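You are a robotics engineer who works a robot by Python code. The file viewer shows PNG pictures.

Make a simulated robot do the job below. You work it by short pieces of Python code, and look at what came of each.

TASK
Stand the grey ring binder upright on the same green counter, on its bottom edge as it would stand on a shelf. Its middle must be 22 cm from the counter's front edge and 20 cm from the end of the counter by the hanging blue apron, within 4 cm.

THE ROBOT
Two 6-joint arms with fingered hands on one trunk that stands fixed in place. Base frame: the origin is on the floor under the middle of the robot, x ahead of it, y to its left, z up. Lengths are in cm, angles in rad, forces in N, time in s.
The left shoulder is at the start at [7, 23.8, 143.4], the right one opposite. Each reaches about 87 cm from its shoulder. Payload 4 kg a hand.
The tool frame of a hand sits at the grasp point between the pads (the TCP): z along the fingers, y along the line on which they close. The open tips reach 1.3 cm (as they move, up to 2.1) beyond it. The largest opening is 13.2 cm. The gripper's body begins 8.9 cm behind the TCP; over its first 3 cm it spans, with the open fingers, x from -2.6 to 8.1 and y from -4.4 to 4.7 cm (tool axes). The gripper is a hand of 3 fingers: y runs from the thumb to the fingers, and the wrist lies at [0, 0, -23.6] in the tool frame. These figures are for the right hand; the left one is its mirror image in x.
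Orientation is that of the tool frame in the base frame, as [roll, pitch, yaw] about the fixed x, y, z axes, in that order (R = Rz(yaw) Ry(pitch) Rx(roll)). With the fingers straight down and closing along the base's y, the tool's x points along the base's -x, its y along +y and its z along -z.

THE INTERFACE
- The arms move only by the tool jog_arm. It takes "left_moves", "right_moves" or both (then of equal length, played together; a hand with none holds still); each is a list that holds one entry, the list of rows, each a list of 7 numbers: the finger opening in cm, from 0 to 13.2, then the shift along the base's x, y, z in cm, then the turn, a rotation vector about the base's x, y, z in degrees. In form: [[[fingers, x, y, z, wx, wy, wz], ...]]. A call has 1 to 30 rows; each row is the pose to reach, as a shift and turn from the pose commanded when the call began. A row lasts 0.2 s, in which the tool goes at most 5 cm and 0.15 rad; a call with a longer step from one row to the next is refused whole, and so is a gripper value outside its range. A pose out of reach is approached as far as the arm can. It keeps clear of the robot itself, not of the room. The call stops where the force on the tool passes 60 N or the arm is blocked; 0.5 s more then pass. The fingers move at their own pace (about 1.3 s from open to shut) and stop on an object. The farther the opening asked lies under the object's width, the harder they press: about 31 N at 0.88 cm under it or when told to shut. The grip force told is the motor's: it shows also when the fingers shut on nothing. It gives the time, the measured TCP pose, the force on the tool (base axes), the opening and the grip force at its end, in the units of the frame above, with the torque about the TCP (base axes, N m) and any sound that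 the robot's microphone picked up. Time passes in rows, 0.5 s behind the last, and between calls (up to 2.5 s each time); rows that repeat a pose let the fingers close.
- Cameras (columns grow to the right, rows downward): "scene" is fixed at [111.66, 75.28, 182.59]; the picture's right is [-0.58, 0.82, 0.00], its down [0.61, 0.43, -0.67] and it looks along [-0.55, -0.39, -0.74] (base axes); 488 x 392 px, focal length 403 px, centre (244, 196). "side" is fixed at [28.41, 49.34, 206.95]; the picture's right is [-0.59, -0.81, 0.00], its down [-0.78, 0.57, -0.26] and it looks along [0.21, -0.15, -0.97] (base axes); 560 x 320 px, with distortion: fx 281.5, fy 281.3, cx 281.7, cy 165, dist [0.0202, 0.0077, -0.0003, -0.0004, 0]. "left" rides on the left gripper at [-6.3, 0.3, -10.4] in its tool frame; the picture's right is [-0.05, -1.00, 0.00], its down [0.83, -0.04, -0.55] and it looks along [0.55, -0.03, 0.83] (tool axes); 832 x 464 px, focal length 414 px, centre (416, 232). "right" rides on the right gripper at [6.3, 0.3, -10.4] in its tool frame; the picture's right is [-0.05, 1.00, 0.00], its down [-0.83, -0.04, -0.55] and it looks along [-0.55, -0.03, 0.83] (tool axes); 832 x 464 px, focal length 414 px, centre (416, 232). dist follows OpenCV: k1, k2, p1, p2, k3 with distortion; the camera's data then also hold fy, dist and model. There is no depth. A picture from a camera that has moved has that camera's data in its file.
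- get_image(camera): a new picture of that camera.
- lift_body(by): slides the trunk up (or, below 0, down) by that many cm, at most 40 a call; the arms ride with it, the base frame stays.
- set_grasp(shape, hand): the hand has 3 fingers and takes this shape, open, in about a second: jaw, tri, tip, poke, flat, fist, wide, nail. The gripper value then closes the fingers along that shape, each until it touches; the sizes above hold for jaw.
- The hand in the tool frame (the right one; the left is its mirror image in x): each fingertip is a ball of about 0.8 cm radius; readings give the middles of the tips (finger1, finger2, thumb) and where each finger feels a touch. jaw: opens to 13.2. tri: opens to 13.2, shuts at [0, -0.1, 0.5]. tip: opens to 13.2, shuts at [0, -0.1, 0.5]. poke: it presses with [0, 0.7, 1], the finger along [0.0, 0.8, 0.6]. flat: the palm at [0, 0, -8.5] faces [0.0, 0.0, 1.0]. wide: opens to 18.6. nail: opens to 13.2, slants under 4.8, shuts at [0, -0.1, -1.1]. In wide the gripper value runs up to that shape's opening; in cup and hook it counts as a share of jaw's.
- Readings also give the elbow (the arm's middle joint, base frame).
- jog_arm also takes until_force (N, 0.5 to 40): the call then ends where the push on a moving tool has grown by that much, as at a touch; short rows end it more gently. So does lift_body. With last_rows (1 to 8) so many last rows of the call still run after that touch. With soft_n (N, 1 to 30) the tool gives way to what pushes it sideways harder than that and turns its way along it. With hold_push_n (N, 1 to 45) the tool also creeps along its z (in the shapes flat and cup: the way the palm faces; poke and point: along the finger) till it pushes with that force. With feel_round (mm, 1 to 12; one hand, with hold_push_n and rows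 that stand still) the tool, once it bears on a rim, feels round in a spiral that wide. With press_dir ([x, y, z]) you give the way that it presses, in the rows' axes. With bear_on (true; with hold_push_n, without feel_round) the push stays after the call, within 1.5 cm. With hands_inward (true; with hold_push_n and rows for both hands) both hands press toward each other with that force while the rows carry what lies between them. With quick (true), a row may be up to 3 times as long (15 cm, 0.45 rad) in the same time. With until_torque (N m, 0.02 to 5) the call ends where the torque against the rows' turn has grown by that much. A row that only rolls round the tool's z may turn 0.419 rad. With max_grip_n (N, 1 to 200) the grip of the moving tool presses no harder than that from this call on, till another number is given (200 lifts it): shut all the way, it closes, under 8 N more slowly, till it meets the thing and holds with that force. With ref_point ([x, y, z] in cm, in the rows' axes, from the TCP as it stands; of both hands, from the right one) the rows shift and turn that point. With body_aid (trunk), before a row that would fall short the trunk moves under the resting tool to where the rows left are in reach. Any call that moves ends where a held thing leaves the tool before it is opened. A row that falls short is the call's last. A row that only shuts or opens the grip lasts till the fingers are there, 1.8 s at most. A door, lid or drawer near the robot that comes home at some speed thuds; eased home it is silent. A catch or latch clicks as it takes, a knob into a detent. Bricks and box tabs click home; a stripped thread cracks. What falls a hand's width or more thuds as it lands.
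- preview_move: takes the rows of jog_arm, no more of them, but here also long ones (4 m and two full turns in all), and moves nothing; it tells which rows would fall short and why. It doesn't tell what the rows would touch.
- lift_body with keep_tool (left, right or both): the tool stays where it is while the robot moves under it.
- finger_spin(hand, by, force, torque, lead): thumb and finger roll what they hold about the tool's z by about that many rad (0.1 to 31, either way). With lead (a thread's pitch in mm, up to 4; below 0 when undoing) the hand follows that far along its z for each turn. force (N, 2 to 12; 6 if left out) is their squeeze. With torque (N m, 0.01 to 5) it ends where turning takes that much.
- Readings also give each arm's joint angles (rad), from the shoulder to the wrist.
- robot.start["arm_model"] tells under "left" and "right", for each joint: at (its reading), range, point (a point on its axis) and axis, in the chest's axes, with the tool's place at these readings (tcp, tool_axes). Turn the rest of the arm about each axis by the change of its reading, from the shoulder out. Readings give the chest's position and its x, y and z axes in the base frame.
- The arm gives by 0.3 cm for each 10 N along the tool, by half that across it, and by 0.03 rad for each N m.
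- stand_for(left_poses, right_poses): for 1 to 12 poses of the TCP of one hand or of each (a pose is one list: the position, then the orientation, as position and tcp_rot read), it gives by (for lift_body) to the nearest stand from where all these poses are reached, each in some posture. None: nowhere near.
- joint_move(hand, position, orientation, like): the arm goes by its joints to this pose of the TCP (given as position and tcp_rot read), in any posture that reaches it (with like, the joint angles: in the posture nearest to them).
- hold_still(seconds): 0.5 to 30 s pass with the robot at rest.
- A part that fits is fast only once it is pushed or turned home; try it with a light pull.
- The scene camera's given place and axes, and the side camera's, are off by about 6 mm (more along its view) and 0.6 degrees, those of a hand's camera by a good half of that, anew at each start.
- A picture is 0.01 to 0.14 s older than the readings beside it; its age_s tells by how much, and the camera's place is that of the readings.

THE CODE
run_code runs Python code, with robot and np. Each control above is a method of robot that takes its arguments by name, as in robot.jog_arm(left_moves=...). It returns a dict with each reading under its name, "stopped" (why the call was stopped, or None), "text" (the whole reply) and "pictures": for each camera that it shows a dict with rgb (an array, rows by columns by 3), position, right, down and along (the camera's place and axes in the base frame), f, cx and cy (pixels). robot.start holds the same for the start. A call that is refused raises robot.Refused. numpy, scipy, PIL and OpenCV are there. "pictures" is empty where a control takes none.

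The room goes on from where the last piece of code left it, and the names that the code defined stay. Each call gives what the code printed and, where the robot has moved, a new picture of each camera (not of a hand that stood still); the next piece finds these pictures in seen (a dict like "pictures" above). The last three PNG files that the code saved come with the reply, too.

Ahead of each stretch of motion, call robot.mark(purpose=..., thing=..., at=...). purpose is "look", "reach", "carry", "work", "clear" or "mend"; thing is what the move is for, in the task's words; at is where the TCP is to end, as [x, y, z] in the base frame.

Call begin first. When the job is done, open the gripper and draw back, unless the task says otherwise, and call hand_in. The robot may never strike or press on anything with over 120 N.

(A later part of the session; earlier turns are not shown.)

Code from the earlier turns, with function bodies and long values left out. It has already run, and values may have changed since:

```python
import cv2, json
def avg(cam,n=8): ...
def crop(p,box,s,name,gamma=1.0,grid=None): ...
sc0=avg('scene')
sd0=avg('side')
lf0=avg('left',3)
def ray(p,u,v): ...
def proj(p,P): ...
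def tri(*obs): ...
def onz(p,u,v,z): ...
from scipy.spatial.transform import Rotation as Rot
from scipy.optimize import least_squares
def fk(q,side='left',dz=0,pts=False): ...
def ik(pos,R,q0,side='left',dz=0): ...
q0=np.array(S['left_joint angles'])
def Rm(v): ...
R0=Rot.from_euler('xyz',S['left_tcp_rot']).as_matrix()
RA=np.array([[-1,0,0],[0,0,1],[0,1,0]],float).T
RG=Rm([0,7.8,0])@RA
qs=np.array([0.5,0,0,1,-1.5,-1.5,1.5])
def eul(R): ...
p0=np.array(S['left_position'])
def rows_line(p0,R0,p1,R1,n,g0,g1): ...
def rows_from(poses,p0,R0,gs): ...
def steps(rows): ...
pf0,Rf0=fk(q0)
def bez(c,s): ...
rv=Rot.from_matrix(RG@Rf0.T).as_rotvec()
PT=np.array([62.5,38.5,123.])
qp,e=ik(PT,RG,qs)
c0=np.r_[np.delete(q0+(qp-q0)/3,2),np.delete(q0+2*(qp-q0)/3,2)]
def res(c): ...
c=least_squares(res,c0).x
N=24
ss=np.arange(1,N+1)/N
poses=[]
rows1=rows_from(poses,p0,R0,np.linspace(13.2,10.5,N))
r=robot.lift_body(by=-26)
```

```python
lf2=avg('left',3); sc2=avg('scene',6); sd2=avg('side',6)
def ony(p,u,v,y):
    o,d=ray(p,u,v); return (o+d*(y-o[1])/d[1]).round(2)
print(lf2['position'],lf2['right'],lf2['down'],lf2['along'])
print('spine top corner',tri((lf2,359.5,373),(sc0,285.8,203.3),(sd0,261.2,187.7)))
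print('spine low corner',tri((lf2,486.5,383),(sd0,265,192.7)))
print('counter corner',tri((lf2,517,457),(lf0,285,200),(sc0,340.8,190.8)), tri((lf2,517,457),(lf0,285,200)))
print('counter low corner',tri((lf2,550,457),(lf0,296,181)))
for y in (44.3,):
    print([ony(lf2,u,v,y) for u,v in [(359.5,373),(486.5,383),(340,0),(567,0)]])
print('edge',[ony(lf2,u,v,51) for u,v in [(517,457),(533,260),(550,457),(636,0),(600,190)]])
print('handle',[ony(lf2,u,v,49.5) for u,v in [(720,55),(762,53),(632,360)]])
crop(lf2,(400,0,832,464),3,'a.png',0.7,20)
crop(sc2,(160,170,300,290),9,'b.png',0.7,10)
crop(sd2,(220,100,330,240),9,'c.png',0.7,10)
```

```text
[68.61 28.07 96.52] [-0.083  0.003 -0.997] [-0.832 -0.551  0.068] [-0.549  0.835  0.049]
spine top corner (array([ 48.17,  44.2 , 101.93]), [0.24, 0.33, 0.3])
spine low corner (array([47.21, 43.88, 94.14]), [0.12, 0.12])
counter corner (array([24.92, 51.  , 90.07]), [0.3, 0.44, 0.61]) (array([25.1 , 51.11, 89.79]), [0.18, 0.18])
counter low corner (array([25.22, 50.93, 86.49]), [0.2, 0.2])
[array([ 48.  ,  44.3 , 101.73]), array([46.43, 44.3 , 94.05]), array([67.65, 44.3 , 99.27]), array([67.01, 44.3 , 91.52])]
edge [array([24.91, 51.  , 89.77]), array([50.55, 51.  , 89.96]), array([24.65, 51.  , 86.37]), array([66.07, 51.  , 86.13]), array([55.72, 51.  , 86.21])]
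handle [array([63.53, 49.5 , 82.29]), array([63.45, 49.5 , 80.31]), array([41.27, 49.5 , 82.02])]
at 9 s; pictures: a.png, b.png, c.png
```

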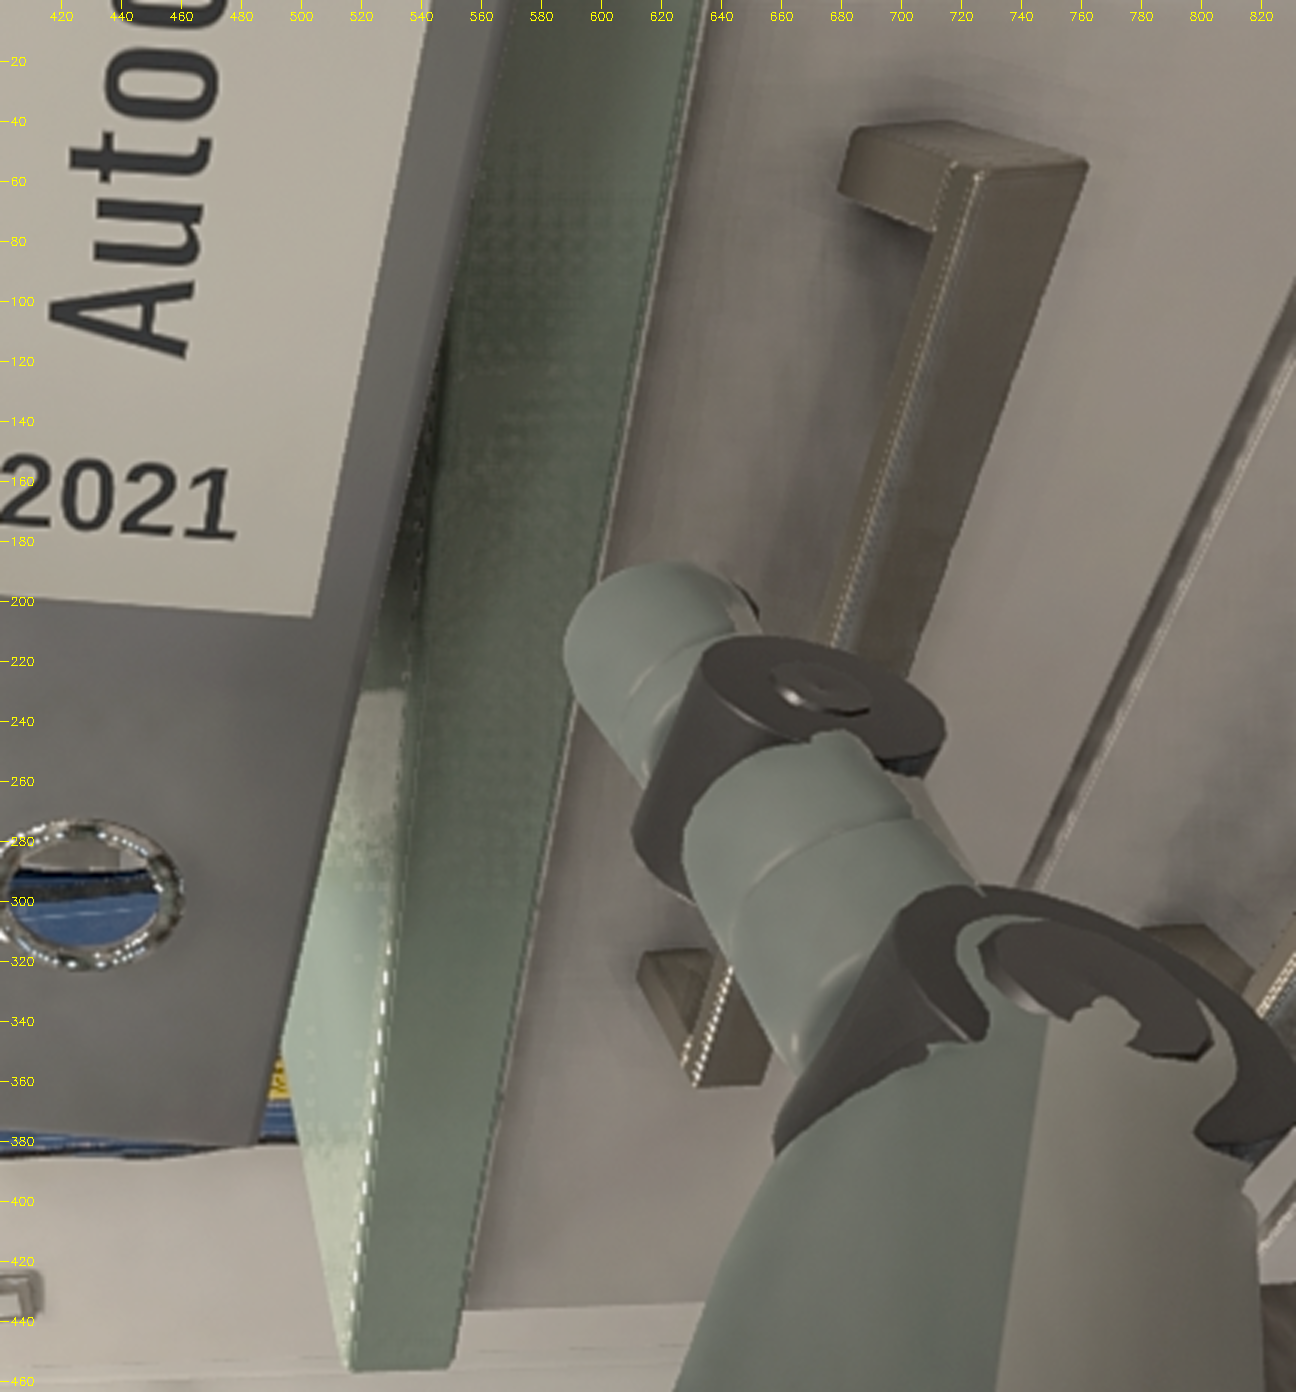

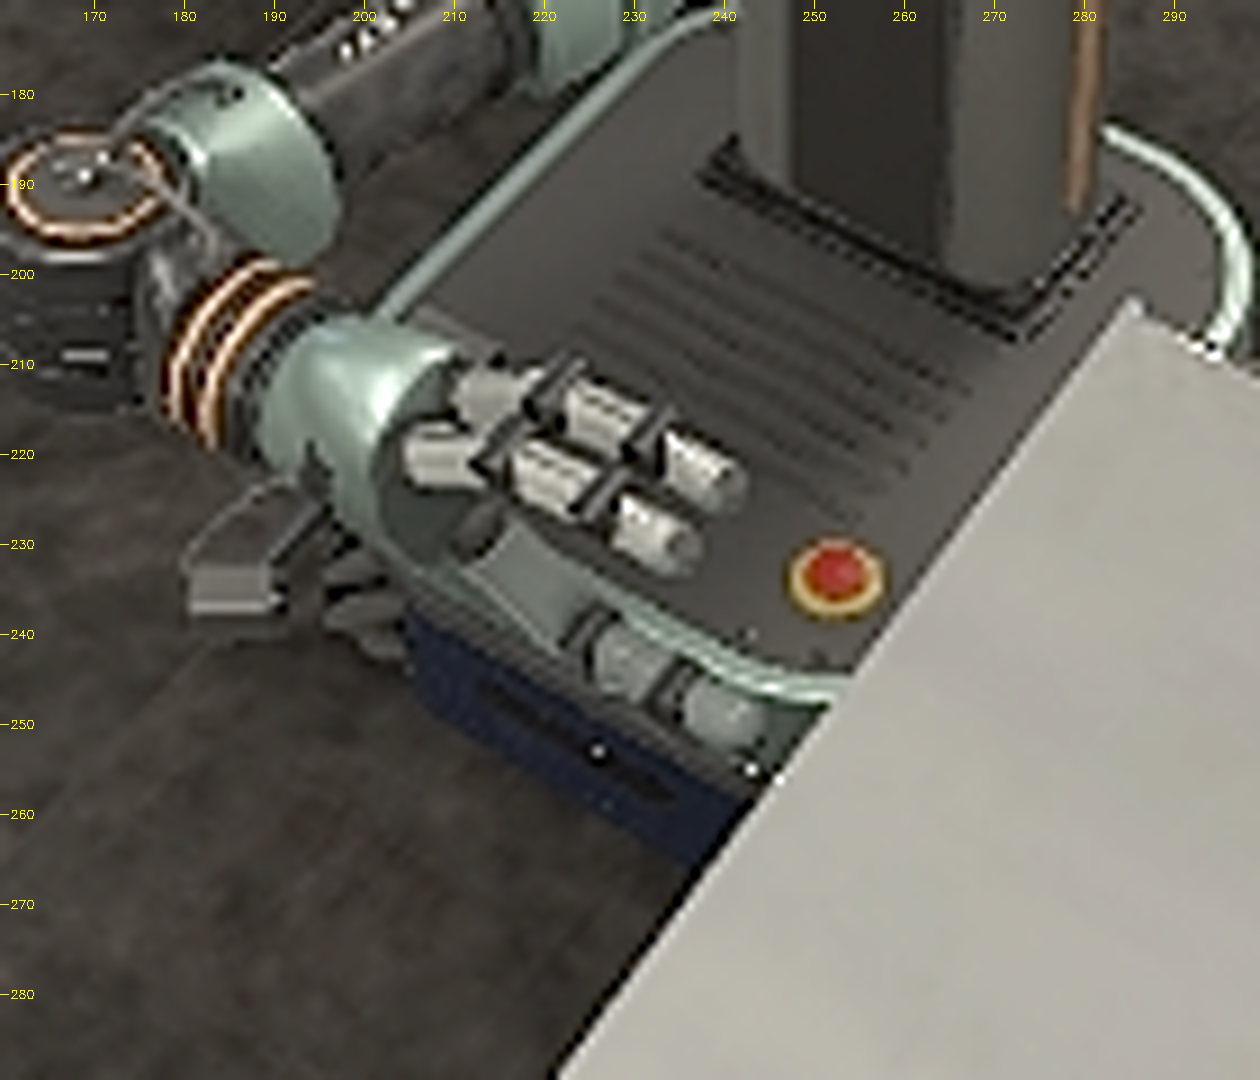

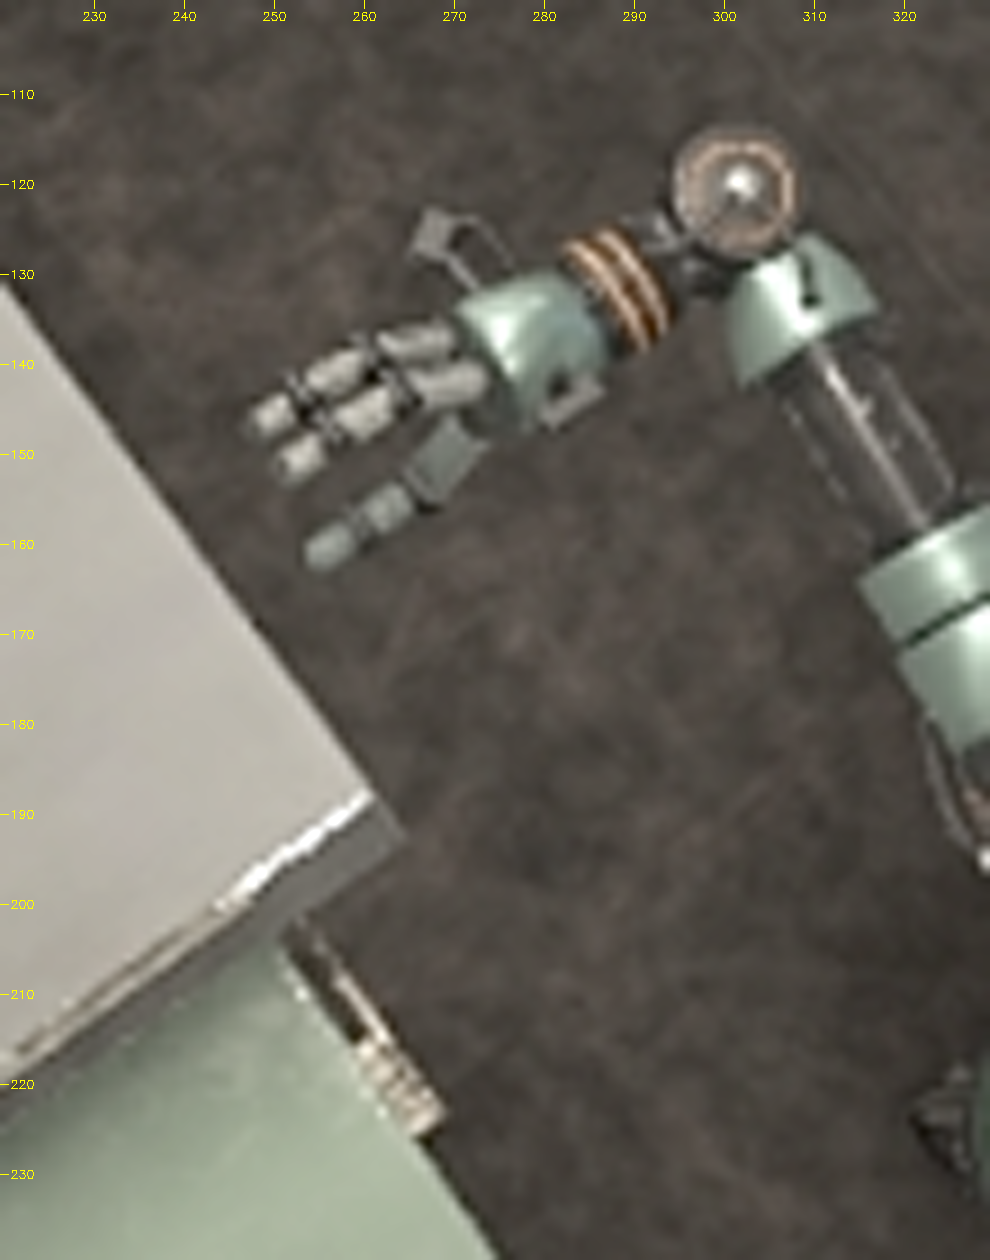

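```python
def cur(r): return np.array(r['left_position']),Rot.from_euler('xyz',r['left_tcp_rot']).as_matrix()
pc,Rc=cur(r)
PG=np.array([63.0,48.8,95.9]); RG=Rm([0,7.1,0])@RA
ys=[39.5,41.2,43,45,46.8,48.1,48.8]; ws=[.3,.75,1,1,1,1,1]
rvv=Rot.from_matrix(RG@Rc.T).as_rotvec(degrees=True)
rows=[[10.6,(PG[0]-pc[0])*w,y-pc[1],(PG[2]-pc[2])*w]+list(rvv*w) for y,w in zip(ys,ws)]
robot.mark(purpose="reach",thing="grey ring binder",at=PG.tolist())
r=robot.jog_arm(left_moves=[rows],until_force=6); print(r['text'])
```

```text
t: 14.4
left_position: [63.07, 48.85, 95.78]
left_tcp_rot: [1.568, -0.126, 3.14]
left_force: [-0.6, 0.2, -0.6]
left_wrist_torque: [0.02, 0.02, 0.0]
left_finger_gap: 10.6
left_finger_force: 0.1
left_shape: jaw
left_fingertips: [[-1.22, 6.08, 0.54], [1.2, 6.06, 0.49], [0.01, -6.19, 0.45]]
left_joint angles: [0.745, 0.026, 0.0, 0.918, -1.552, -1.552, 1.356]
left_elbow: [30.88, 24.63, 96.05]
right_position: [65.63, -23.69, 89.98]
right_tcp_rot: [-3.14, -0.002, 3.142]
right_force: [-0.3, 0.4, 0.1]
right_wrist_torque: [-0.02, 0.02, 0.02]
right_finger_gap: 13.2
right_finger_force: 0.2
right_shape: jaw
right_fingertips: [[1.17, 7.4, 0.57], [-1.23, 7.37, 0.49], [0.02, -7.5, 0.5]]
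right_joint angles: [1.002, 0.0, 0.0, 1.016, -0.002, -2.016, -1.571]
right_elbow: [35.76, -23.4, 103.14]
left joints allow a turn about the tool's z of: [4.363, -1.571]
trunk travel left (down, up): [-62.0, 32.0]
chest position: [0.28, -0.03, 117.6]
chest axes: [[1.0, 0.0, -0.0037], [0.0, 1.0, -0.0001], [0.0037, 0.0001, 1.0]]
at 14 s; pictures: scene, left, side
```

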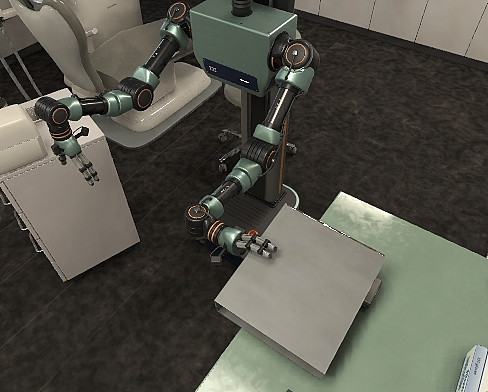

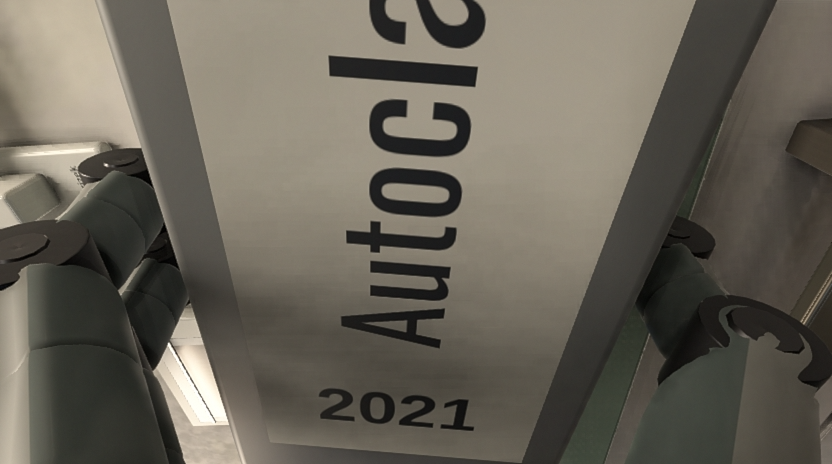

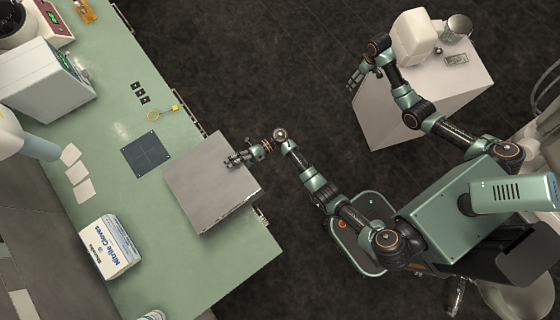

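```python
lf3=seen['left']; pc,Rc=cur(r)
def totool(P,pc,Rc): return (Rc.T@(np.array(P)-pc)).round(2)
for y in (43.9,44.1,44.3):
    print(y,[totool(ony(lf3,u,v,y),pc,Rc) for u,v in [(96,0),(240,460),(776,0),(566,460)]])
print('label',[ony(lf3,u,v,44.1) for u,v in [(269,441),(523,462)]],[ony(lf2,u,v,44.1) for u,v in [(370,195),(504,205)]])
print(tri((lf3,269,441),(lf2,370,195)),tri((lf3,523,462),(lf2,504,205)))
```

```text
43.9 [array([-5.62,  4.06, -4.93]), array([ 4.36,  4.23, -4.94]), array([-6.03, -3.7 , -4.95]), array([ 3.9 , -3.82, -4.97])]
44.1 [array([-5.61,  4.19, -4.73]), array([ 4.75,  4.37, -4.74]), array([-6.03, -3.85, -4.75]), array([ 4.28, -3.98, -4.77])]
44.3 [array([-5.58,  4.33, -4.53]), array([ 5.14,  4.51, -4.54]), array([-6.02, -4.  , -4.55]), array([ 4.65, -4.13, -4.57])]
label [array([59.71, 44.1 , 99.72]), array([58.3 , 44.1 , 93.45])] [array([60.17, 44.1 , 99.3 ]), array([59.18, 44.1 , 93.44])]
(array([60.45, 43.64, 99.29]), [0.08, 0.08]) (array([59.56, 43.45, 93.62]), [0.06, 0.06])
at 14 s; pictures: none, as the robot has not moved
```

```python
robot.mark(purpose="reach",thing="grey ring binder",at=PG.tolist())
r=robot.jog_arm(left_moves=[[[0,0,0,0,0,0,0]]]); print(r['text'])
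```

```text
t: 16.7
left_position: [63.07, 48.87, 95.76]
left_tcp_rot: [1.567, -0.124, 3.137]
left_force: [0.2, 0.8, -0.8]
left_mean force: [0.01, 0.09, 0.24]
left_wrist_torque: [0.08, -0.02, 0.01]
left_finger_gap: 6.88
left_finger_force: 31.2
left_shape: jaw
left_fingertips: [[-1.17, 4.27, 0.48], [1.3, 4.33, 0.54], [0.03, -4.31, 0.31]]
left_touch: [[-1.17, 3.76, 0.51], [1.21, 3.81, 0.48], [-0.02, -3.7, 0.39]]
left_joint angles: [0.745, 0.026, 0.0, 0.918, -1.553, -1.552, 1.358]
left_elbow: [30.88, 24.63, 96.05]
right_position: [65.64, -23.68, 89.98]
right_tcp_rot: [-3.14, -0.002, 3.142]
right_force: [-0.4, -0.5, -0.9]
right_mean force: [-0.01, 0.01, 0.14]
right_wrist_torque: [0.0, 0.04, -0.02]
right_finger_gap: 13.2
right_finger_force: 0.0
right_shape: jaw
right_fingertips: [[1.17, 7.4, 0.57], [-1.23, 7.37, 0.49], [0.02, -7.5, 0.5]]
right_joint angles: [1.002, 0.0, 0.0, 1.016, -0.002, -2.016, -1.571]
right_elbow: [35.76, -23.4, 103.14]
left joints allow a turn about the tool's z of: [4.363, -1.571]
trunk travel left (down, up): [-62.0, 32.0]
chest position: [0.4, 0.09, 117.55]
chest axes: [[1.0, 0.0001, -0.0038], [-0.0001, 1.0, -0.0003], [0.0038, 0.0003, 1.0]]
at 17 s; pictures: scene, left, side
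```

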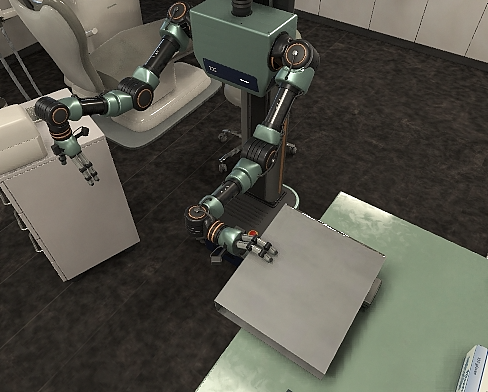

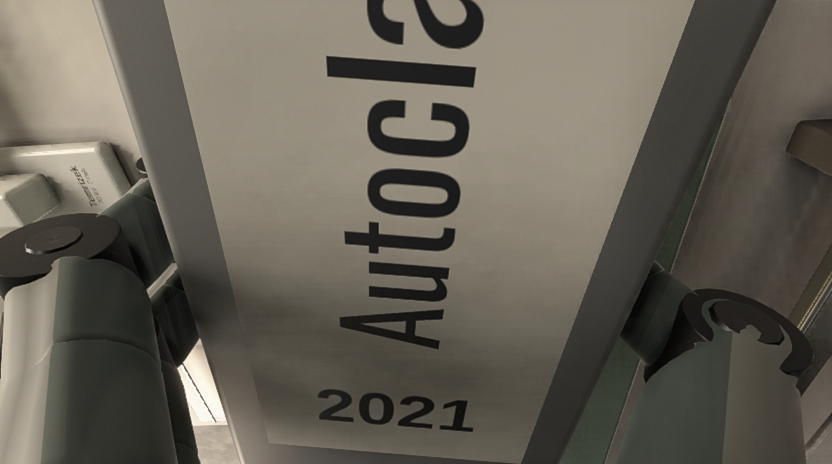

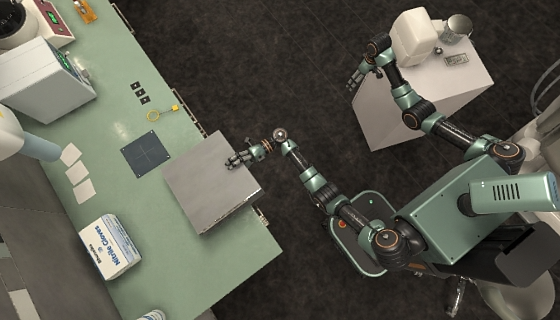

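```python
lf4=seen['left']; pg,Rg=cur(r)
robot.mark(purpose="carry",thing="grey ring binder",at=[63,48.8,104])
rows=[[0,0,0,z,0,0,0] for z in (0.4,1.2,2.4,4,5.8,7.2,8,8)]
r=robot.jog_arm(left_moves=[rows]); print(r['text'])
```

```text
t: 19.7
left_position: [62.83, 48.74, 103.88]
left_tcp_rot: [1.576, -0.126, 3.139]
left_force: [0.2, -1.0, -11.0]
left_wrist_torque: [-0.99, 0.13, 0.02]
left_finger_gap: 6.8
left_finger_force: 31.3
left_shape: jaw
left_fingertips: [[-1.2, 3.96, 0.66], [1.29, 4.05, 0.59], [0.02, -4.54, 0.29]]
left_touch: [[-1.15, 3.53, 0.53], [1.16, 3.53, 0.64], [-0.03, -3.98, 0.4]]
left_joint angles: [0.775, 0.026, 0.0, 1.131, -1.545, -1.559, 1.115]
left_elbow: [31.86, 24.59, 96.98]
right_position: [65.75, -23.77, 90.06]
right_tcp_rot: [-3.137, -0.003, 3.141]
right_force: [0.8, -0.3, -0.7]
right_wrist_torque: [0.02, 0.02, -0.03]
right_finger_gap: 13.2
right_finger_force: 0.0
right_shape: jaw
right_fingertips: [[1.17, 7.4, 0.57], [-1.23, 7.37, 0.49], [0.02, -7.5, 0.5]]
right_joint angles: [1.0, 0.0, 0.0, 1.021, -0.002, -2.019, -1.571]
right_elbow: [35.78, -23.82, 102.97]
left joints allow a turn about the tool's z of: [4.014, -1.745]
trunk travel left (down, up): [-62.0, 32.0]
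chest position: [0.56, 0.15, 117.75]
chest axes: [[1.0, 0.0, -0.0052], [0.0, 1.0, -0.0015], [0.0052, 0.0015, 1.0]]
at 20 s; pictures: scene, left, side
```

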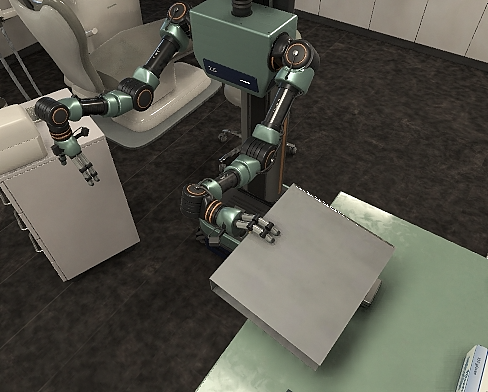

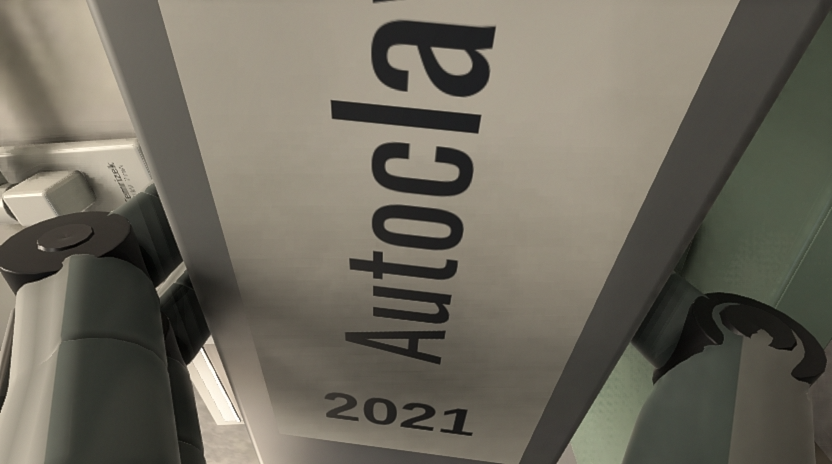

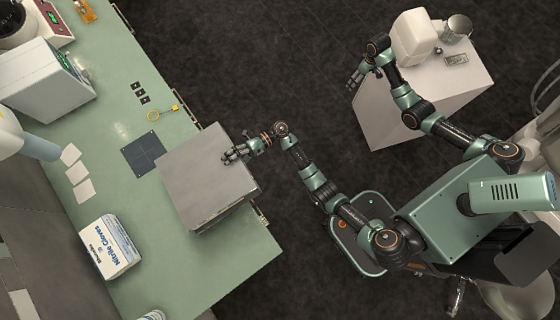

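```python
lf5=avg('left',2); sc5=avg('scene',6); sd5=avg('side',6)
p5,R5=cur(r)
crop(sc5,(195,170,415,392),6,'a.png',0.8,10)
crop(sd5,(140,110,300,270),8,'b.png',0.8,10)
def campose_tool(p,pc,Rc):
    return Rc.T@(p['position']-pc), Rc.T@np.c_[p['right'],p['down'],p['along']]
ct,CR=campose_tool(lf4,pg,Rg); print(ct,CR)
K=np.array([[414,0,416],[0,414,232],[0,0,1.]])
ZS=-5.1
def inhand(img,H0=None,show=None):
    g0=cv2.cvtColor(lf4['rgb'],cv2.COLOR_RGB2GRAY); g1=cv2.cvtColor(img,cv2.COLOR_RGB2GRAY)
    m=np.zeros_like(g0); cv2.fillPoly(m,[np.array([[150,0],[720,0],[535,463],[255,455]])],255)
    sift=cv2.SIFT_create(contrastThreshold=0.015)
    k0,d0=sift.detectAndCompute(g0,m); k1,d1=sift.detectAndCompute(g1,None)
    mt=[a for a,b in cv2.BFMatcher().knnMatch(d0,d1,k=2) if a.distance<0.8*b.distance]
    a=np.float32([k0[x.queryIdx].pt for x in mt]); b=np.float32([k1[x.trainIdx].pt for x in mt])
    H,inl=cv2.findHomography(a,b,cv2.RANSAC,2.5)
    # refine
    try:
        Hi=np.linalg.inv(H); Hi=(Hi/Hi[2,2]).astype(np.float32)
        cc,Hi=cv2.findTransformECC(g1.astype(np.float32),g0.astype(np.float32),Hi,cv2.MOTION_HOMOGRAPHY,(3,100,1e-6),m,3); H2=np.linalg.inv(Hi)
    except Exception as e: cc=0; H2=H
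    out=[]
    for HH in (H,H2):
        uv=np.float32([[u,v] for u in (330,400,470) for v in (60,180,300,420)])
        uv1=cv2.perspectiveTransform(uv[None],HH)[0]
        D=(CR@np.c_[(uv-[416,232])/414,np.ones(len(uv))].T).T; X=ct+D*((ZS-ct[2])/D[:,2])[:,None]
        def f(x):
            Y=(Rot.from_rotvec(x[:3]).apply(X)+x[3:]-ct)@CR
            return (Y[:,:2]/Y[:,2:]*414+[416,232]-uv1).ravel()
        s=least_squares(f,np.zeros(6)); out.append(s.x)
        print('inliers',int(inl.sum()),'cc',round(cc,3),'rot(deg, tool)',np.degrees(s.x[:3]).round(1),'shift',s.x[3:].round(2),'rms',np.sqrt(np.mean(s.fun**2)).round(2))
    return out
o5=inhand(lf5['rgb'])
```

```text
[ -6.269   0.417 -10.33 ] [[-0.051  0.829  0.556]
 [-0.999 -0.042 -0.029]
 [-0.001 -0.557  0.831]]
inliers 87 cc 0.977 rot(deg, tool) [ 3.3 -4.7  0.2] shift [-0.01 -0.36 -0.02] rms 0.07
inliers 87 cc 0.977 rot(deg, tool) [ 3.5 -4.4  0.2] shift [ 0.03 -0.38 -0.  ] rms 0.19
at 20 s; pictures: a.png, b.png
```

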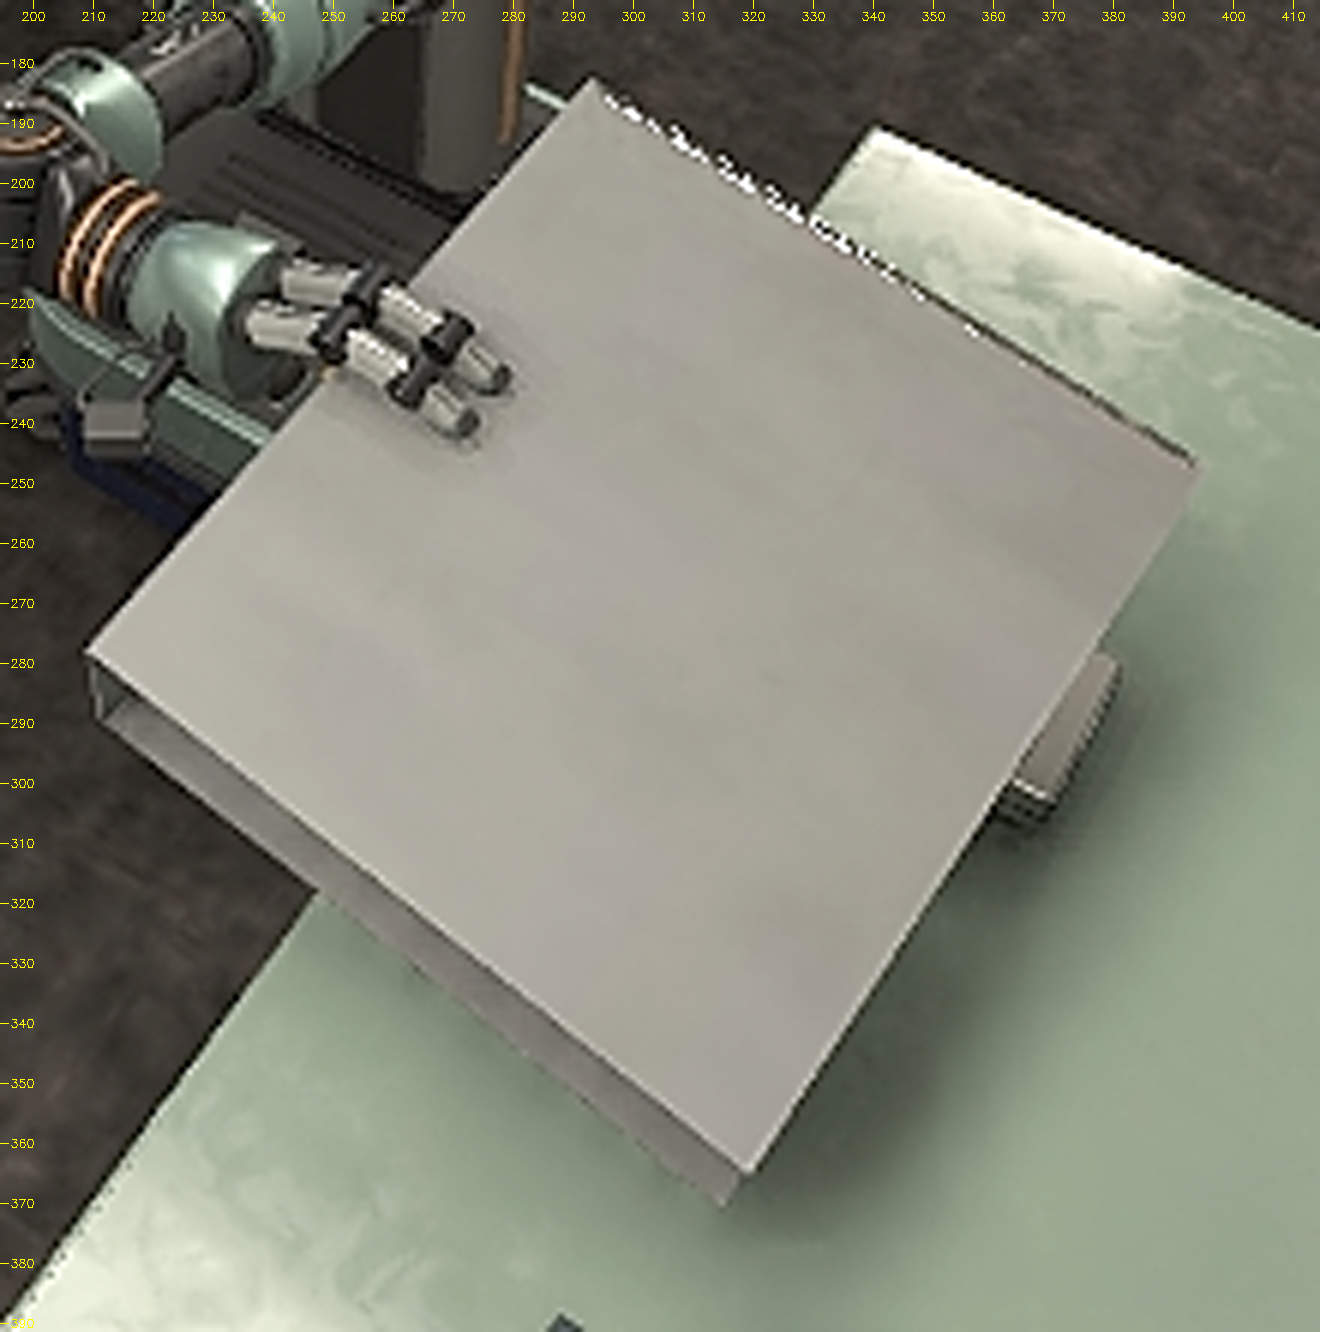

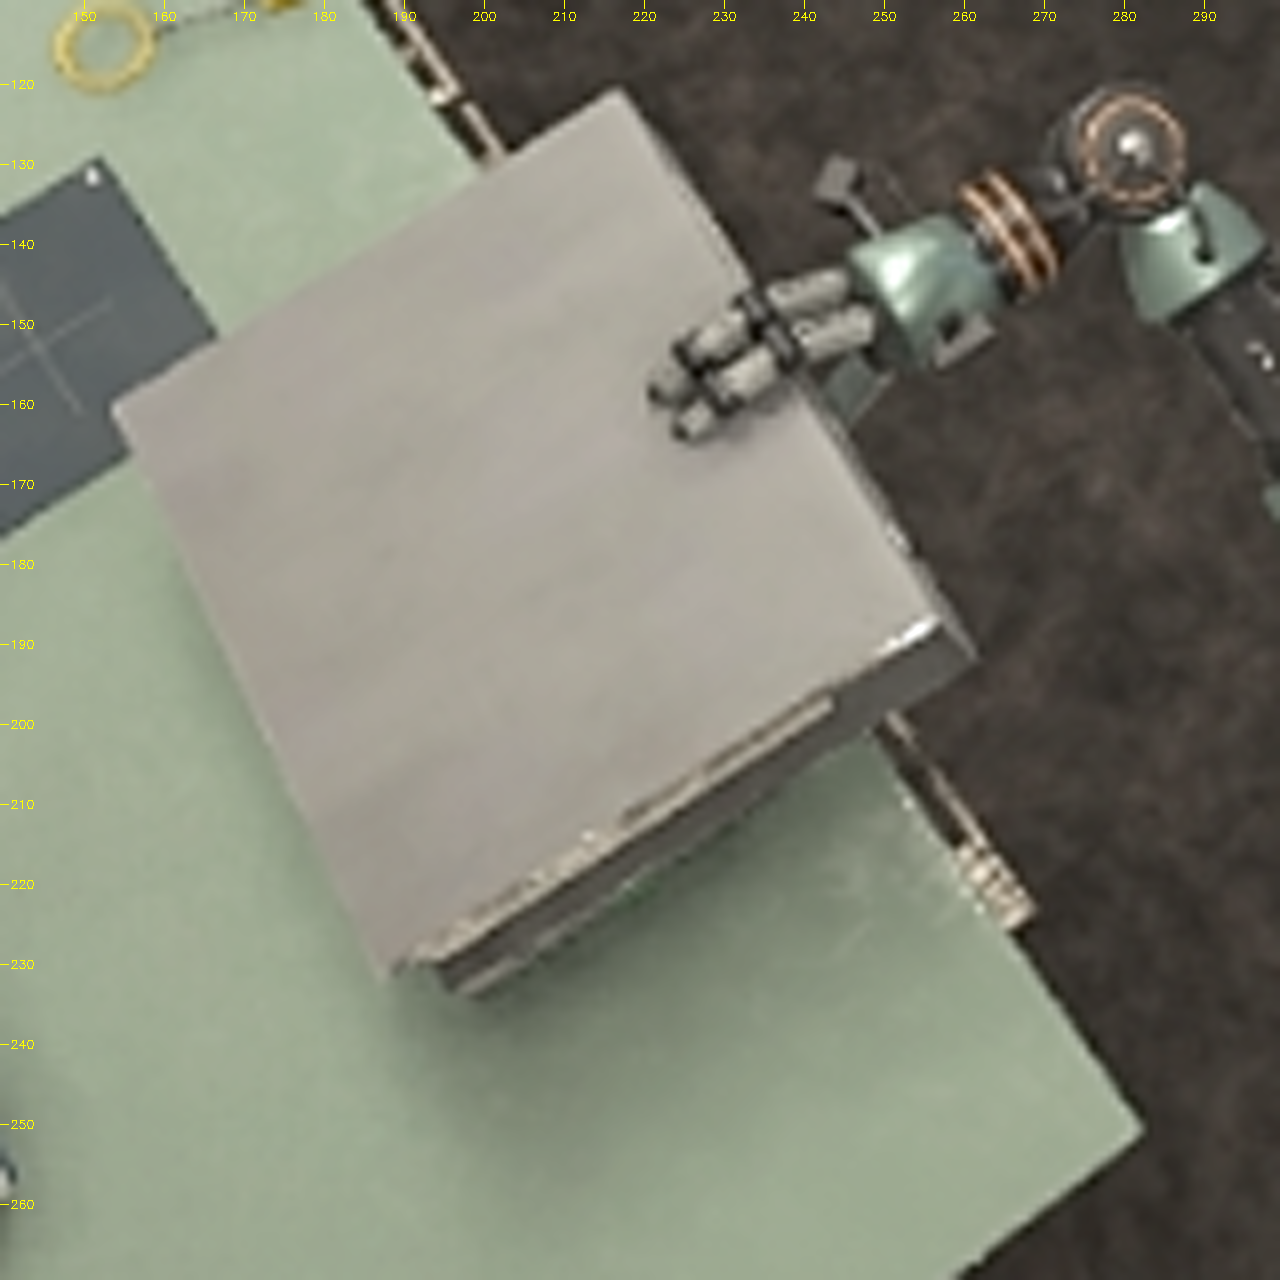

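```python
def adj(p,x):
    q=dict(p); R=Rot.from_rotvec(x[:3]).as_matrix()
    for k in ('right','down','along'): q[k]=R@p[k]
    q['position']=p['position']+x[3:]; return q
def edgepts(p,A,B,n=12,w=4):
    # subpixel dark/green edge along projected 3D segment
    g=p['rgb'].astype(float).mean(2); from scipy.ndimage import map_coordinates as mc
    out=[]
    for s in np.linspace(0,1,n):
        P=np.array(A)+(np.array(B)-np.array(A))*s; u=proj(p,P); t=proj(p,P+0.01*(np.array(B)-np.array(A)))-u; t/=np.linalg.norm(t); nn=np.array([-t[1],t[0]])
        d=np.arange(-w,w+.01,.25); prof=np.mean([mc(g,[u[1]-.5+nn[1]*d+t[1]*k,u[0]-.5+nn[0]*d+t[0]*k],order=1) for k in (-2,-1,0,1,2)],0)
        gr=np.abs(np.gradient(prof)); i=gr.argmax(); m=np.abs(d-d[i])<1.3; out.append(u+nn*(gr[m]@d[m]/gr[m].sum()))
    return out
def linedist(p,uv,A,B):
    o,d=ray(p,*uv); n=np.cross(np.array(A)-o,np.array(B)-o); return p['f']*d@n/np.linalg.norm(n)
p2=np.array([62.38,38.36,97.16]);R2=Rot.from_euler('xyz',[1.568,-0.137,3.138]).as_matrix()
tips=[p2+R2@t for t in ([-1.22,6.08,0.54],[1.2,6.06,0.49],[0.01,-6.19,0.45])]
Lsc=[(([27,51,90],[36,51,90])),(([82,51,90],[94,51,90])),(([25,54,90],[25,92,90]))]
Lsd=[(([27,51,90],[36,51,90])),(([112,51,90],[140,51,90])),(([25,54,90],[25,85,90]))]
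cal={}
for nm,p,Ls,pts in [('scene',sc2,Lsc,[([48.4,43.8,101.8],(285.8,203.3)),(tips[0],(234.8,230.8)),(tips[1],(239.8,223.6)),(tips[2],(241.8,249.8))]),('side',sd2,Lsd,[([48.4,43.8,101.8],(261.2,187.7)),([47.3,43.8,94.1],(265,192.7)),(tips[0],(249.8,146.6)),(tips[1],(252.8,151.6)),(tips[2],(255.8,161.3))])]:
    E=[(edgepts(p,A,B,6),A,B) for A,B in Ls]
    def f(x):
        q=adj(p,x); o=[linedist(q,uv,A,B) for e,A,B in E for uv in e]
        for P,uv in pts: o+=list(proj(q,P)-uv)
        return np.r_[o,0.7*x[:3]/0.0105,0.7*x[3:]/0.8]
    s=least_squares(f,np.zeros(6)); cal[nm]=s.x; print(nm,np.degrees(s.x[:3]),s.x[3:],s.fun.round(1))
def CS(p): return adj(p,cal['scene'])
def CD(p): return adj(p,cal['side'])
for n,a,b in [('spine near',(285.3,202.8),(260.7,187.2)),('spine far',(213.5,299.8),(218,128.8)),('open far',(324.3,374),(159.3,168.8)),('open near',(385.5,255.5),(197.8,234))]:
    print(n,tri((CS(sc0),a[0]+.5,a[1]+.5),(CD(sd0),b[0]+.5,b[1]+.5)))
for n,a,b in [('spine near',(293,182.3),(256.7,186.2)),('spine far',(208.3,277.8),(217,120)),('open far',(319.7,365.3),(153,160.5)),('open near',(395,246.5),(187.3,232.3))]:
    print('now',n,tri((CS(sc5),a[0]+.5,a[1]+.5),(CD(sd5),b[0]+.5,b[1]+.5)))
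print('thing scene',[onz(CS(sc5),u+.5,v+.5,92.8) for u,v in [(381.5,280),(369.5,303),(377,277)]],onz(CS(sc5),368,307.5,90))
print('thing side',[onz(CD(sd5),u+.5,v+.5,92.8) for u,v in [(197.5,234.5),(210,227),(222,219.5)]])
crop(sd5,(180,195,260,255),14,'a.png',0.55,10)
crop(sc5,(345,260,400,325),16,'b.png',0.7,10)
```

```text
scene [ 0.052 -0.132 -0.31 ] [ 0.576 -0.321 -0.028] [-0.  -0.1 -0.   0.1  0.2  0.2 -0.1 -0.   0.1 -0.2 -0.3 -0.3  0.2  0.2
  0.1  0.1  0.  -0.1 -0.5 -0.7  0.1  0.3  0.6  0.3 -0.1  0.8  0.1 -0.2
 -0.4  0.5 -0.3 -0. ]
side [-0.131 -0.221  0.232] [ 0.003 -0.136 -0.623] [-0.1 -0.1 -0.1 -0.1 -0.1 -0.1  3.1 -0.5 -0.4 -0.4 -0.4 -0.4 -0.2 -0.1
 -0.2 -0.2 -0.3 -0.4  1.3  0.2  0.3  0.9 -0.7  0.2 -0.2 -0.3  0.4 -0.2
 -0.2 -0.3  0.3  0.  -0.1 -0.5]
spine near (array([ 48.69,  44.14, 102.03]), [0.02, 0.02])
spine far (array([80.03, 44.22, 97.74]), [0.12, 0.12])
open far (array([79.71, 72.54, 96.42]), [0.05, 0.05])
open near (array([ 48.16,  72.24, 100.61]), [0.2, 0.2])
now spine near (array([ 48.22,  45.41, 110.19]), [0.06, 0.06])
now spine far (array([ 79.56,  42.96, 105.65]), [0.08, 0.08])
now open far (array([ 81.09,  71.39, 102.68]), [0.2, 0.2])
now open near (array([ 49.57,  73.37, 106.97]), [0.26, 0.26])
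thing scene [array([49.7 , 73.71, 92.8 ]), array([57.34, 73.74, 92.8 ]), array([49.54, 72.44, 92.8 ])] [56.91 73.73 90.  ]
thing side [array([49.48, 74.34, 92.8 ]), array([49.06, 68.89, 92.8 ]), array([48.75, 63.52, 92.8 ])]
at 20 s; pictures: a.png, b.png
```

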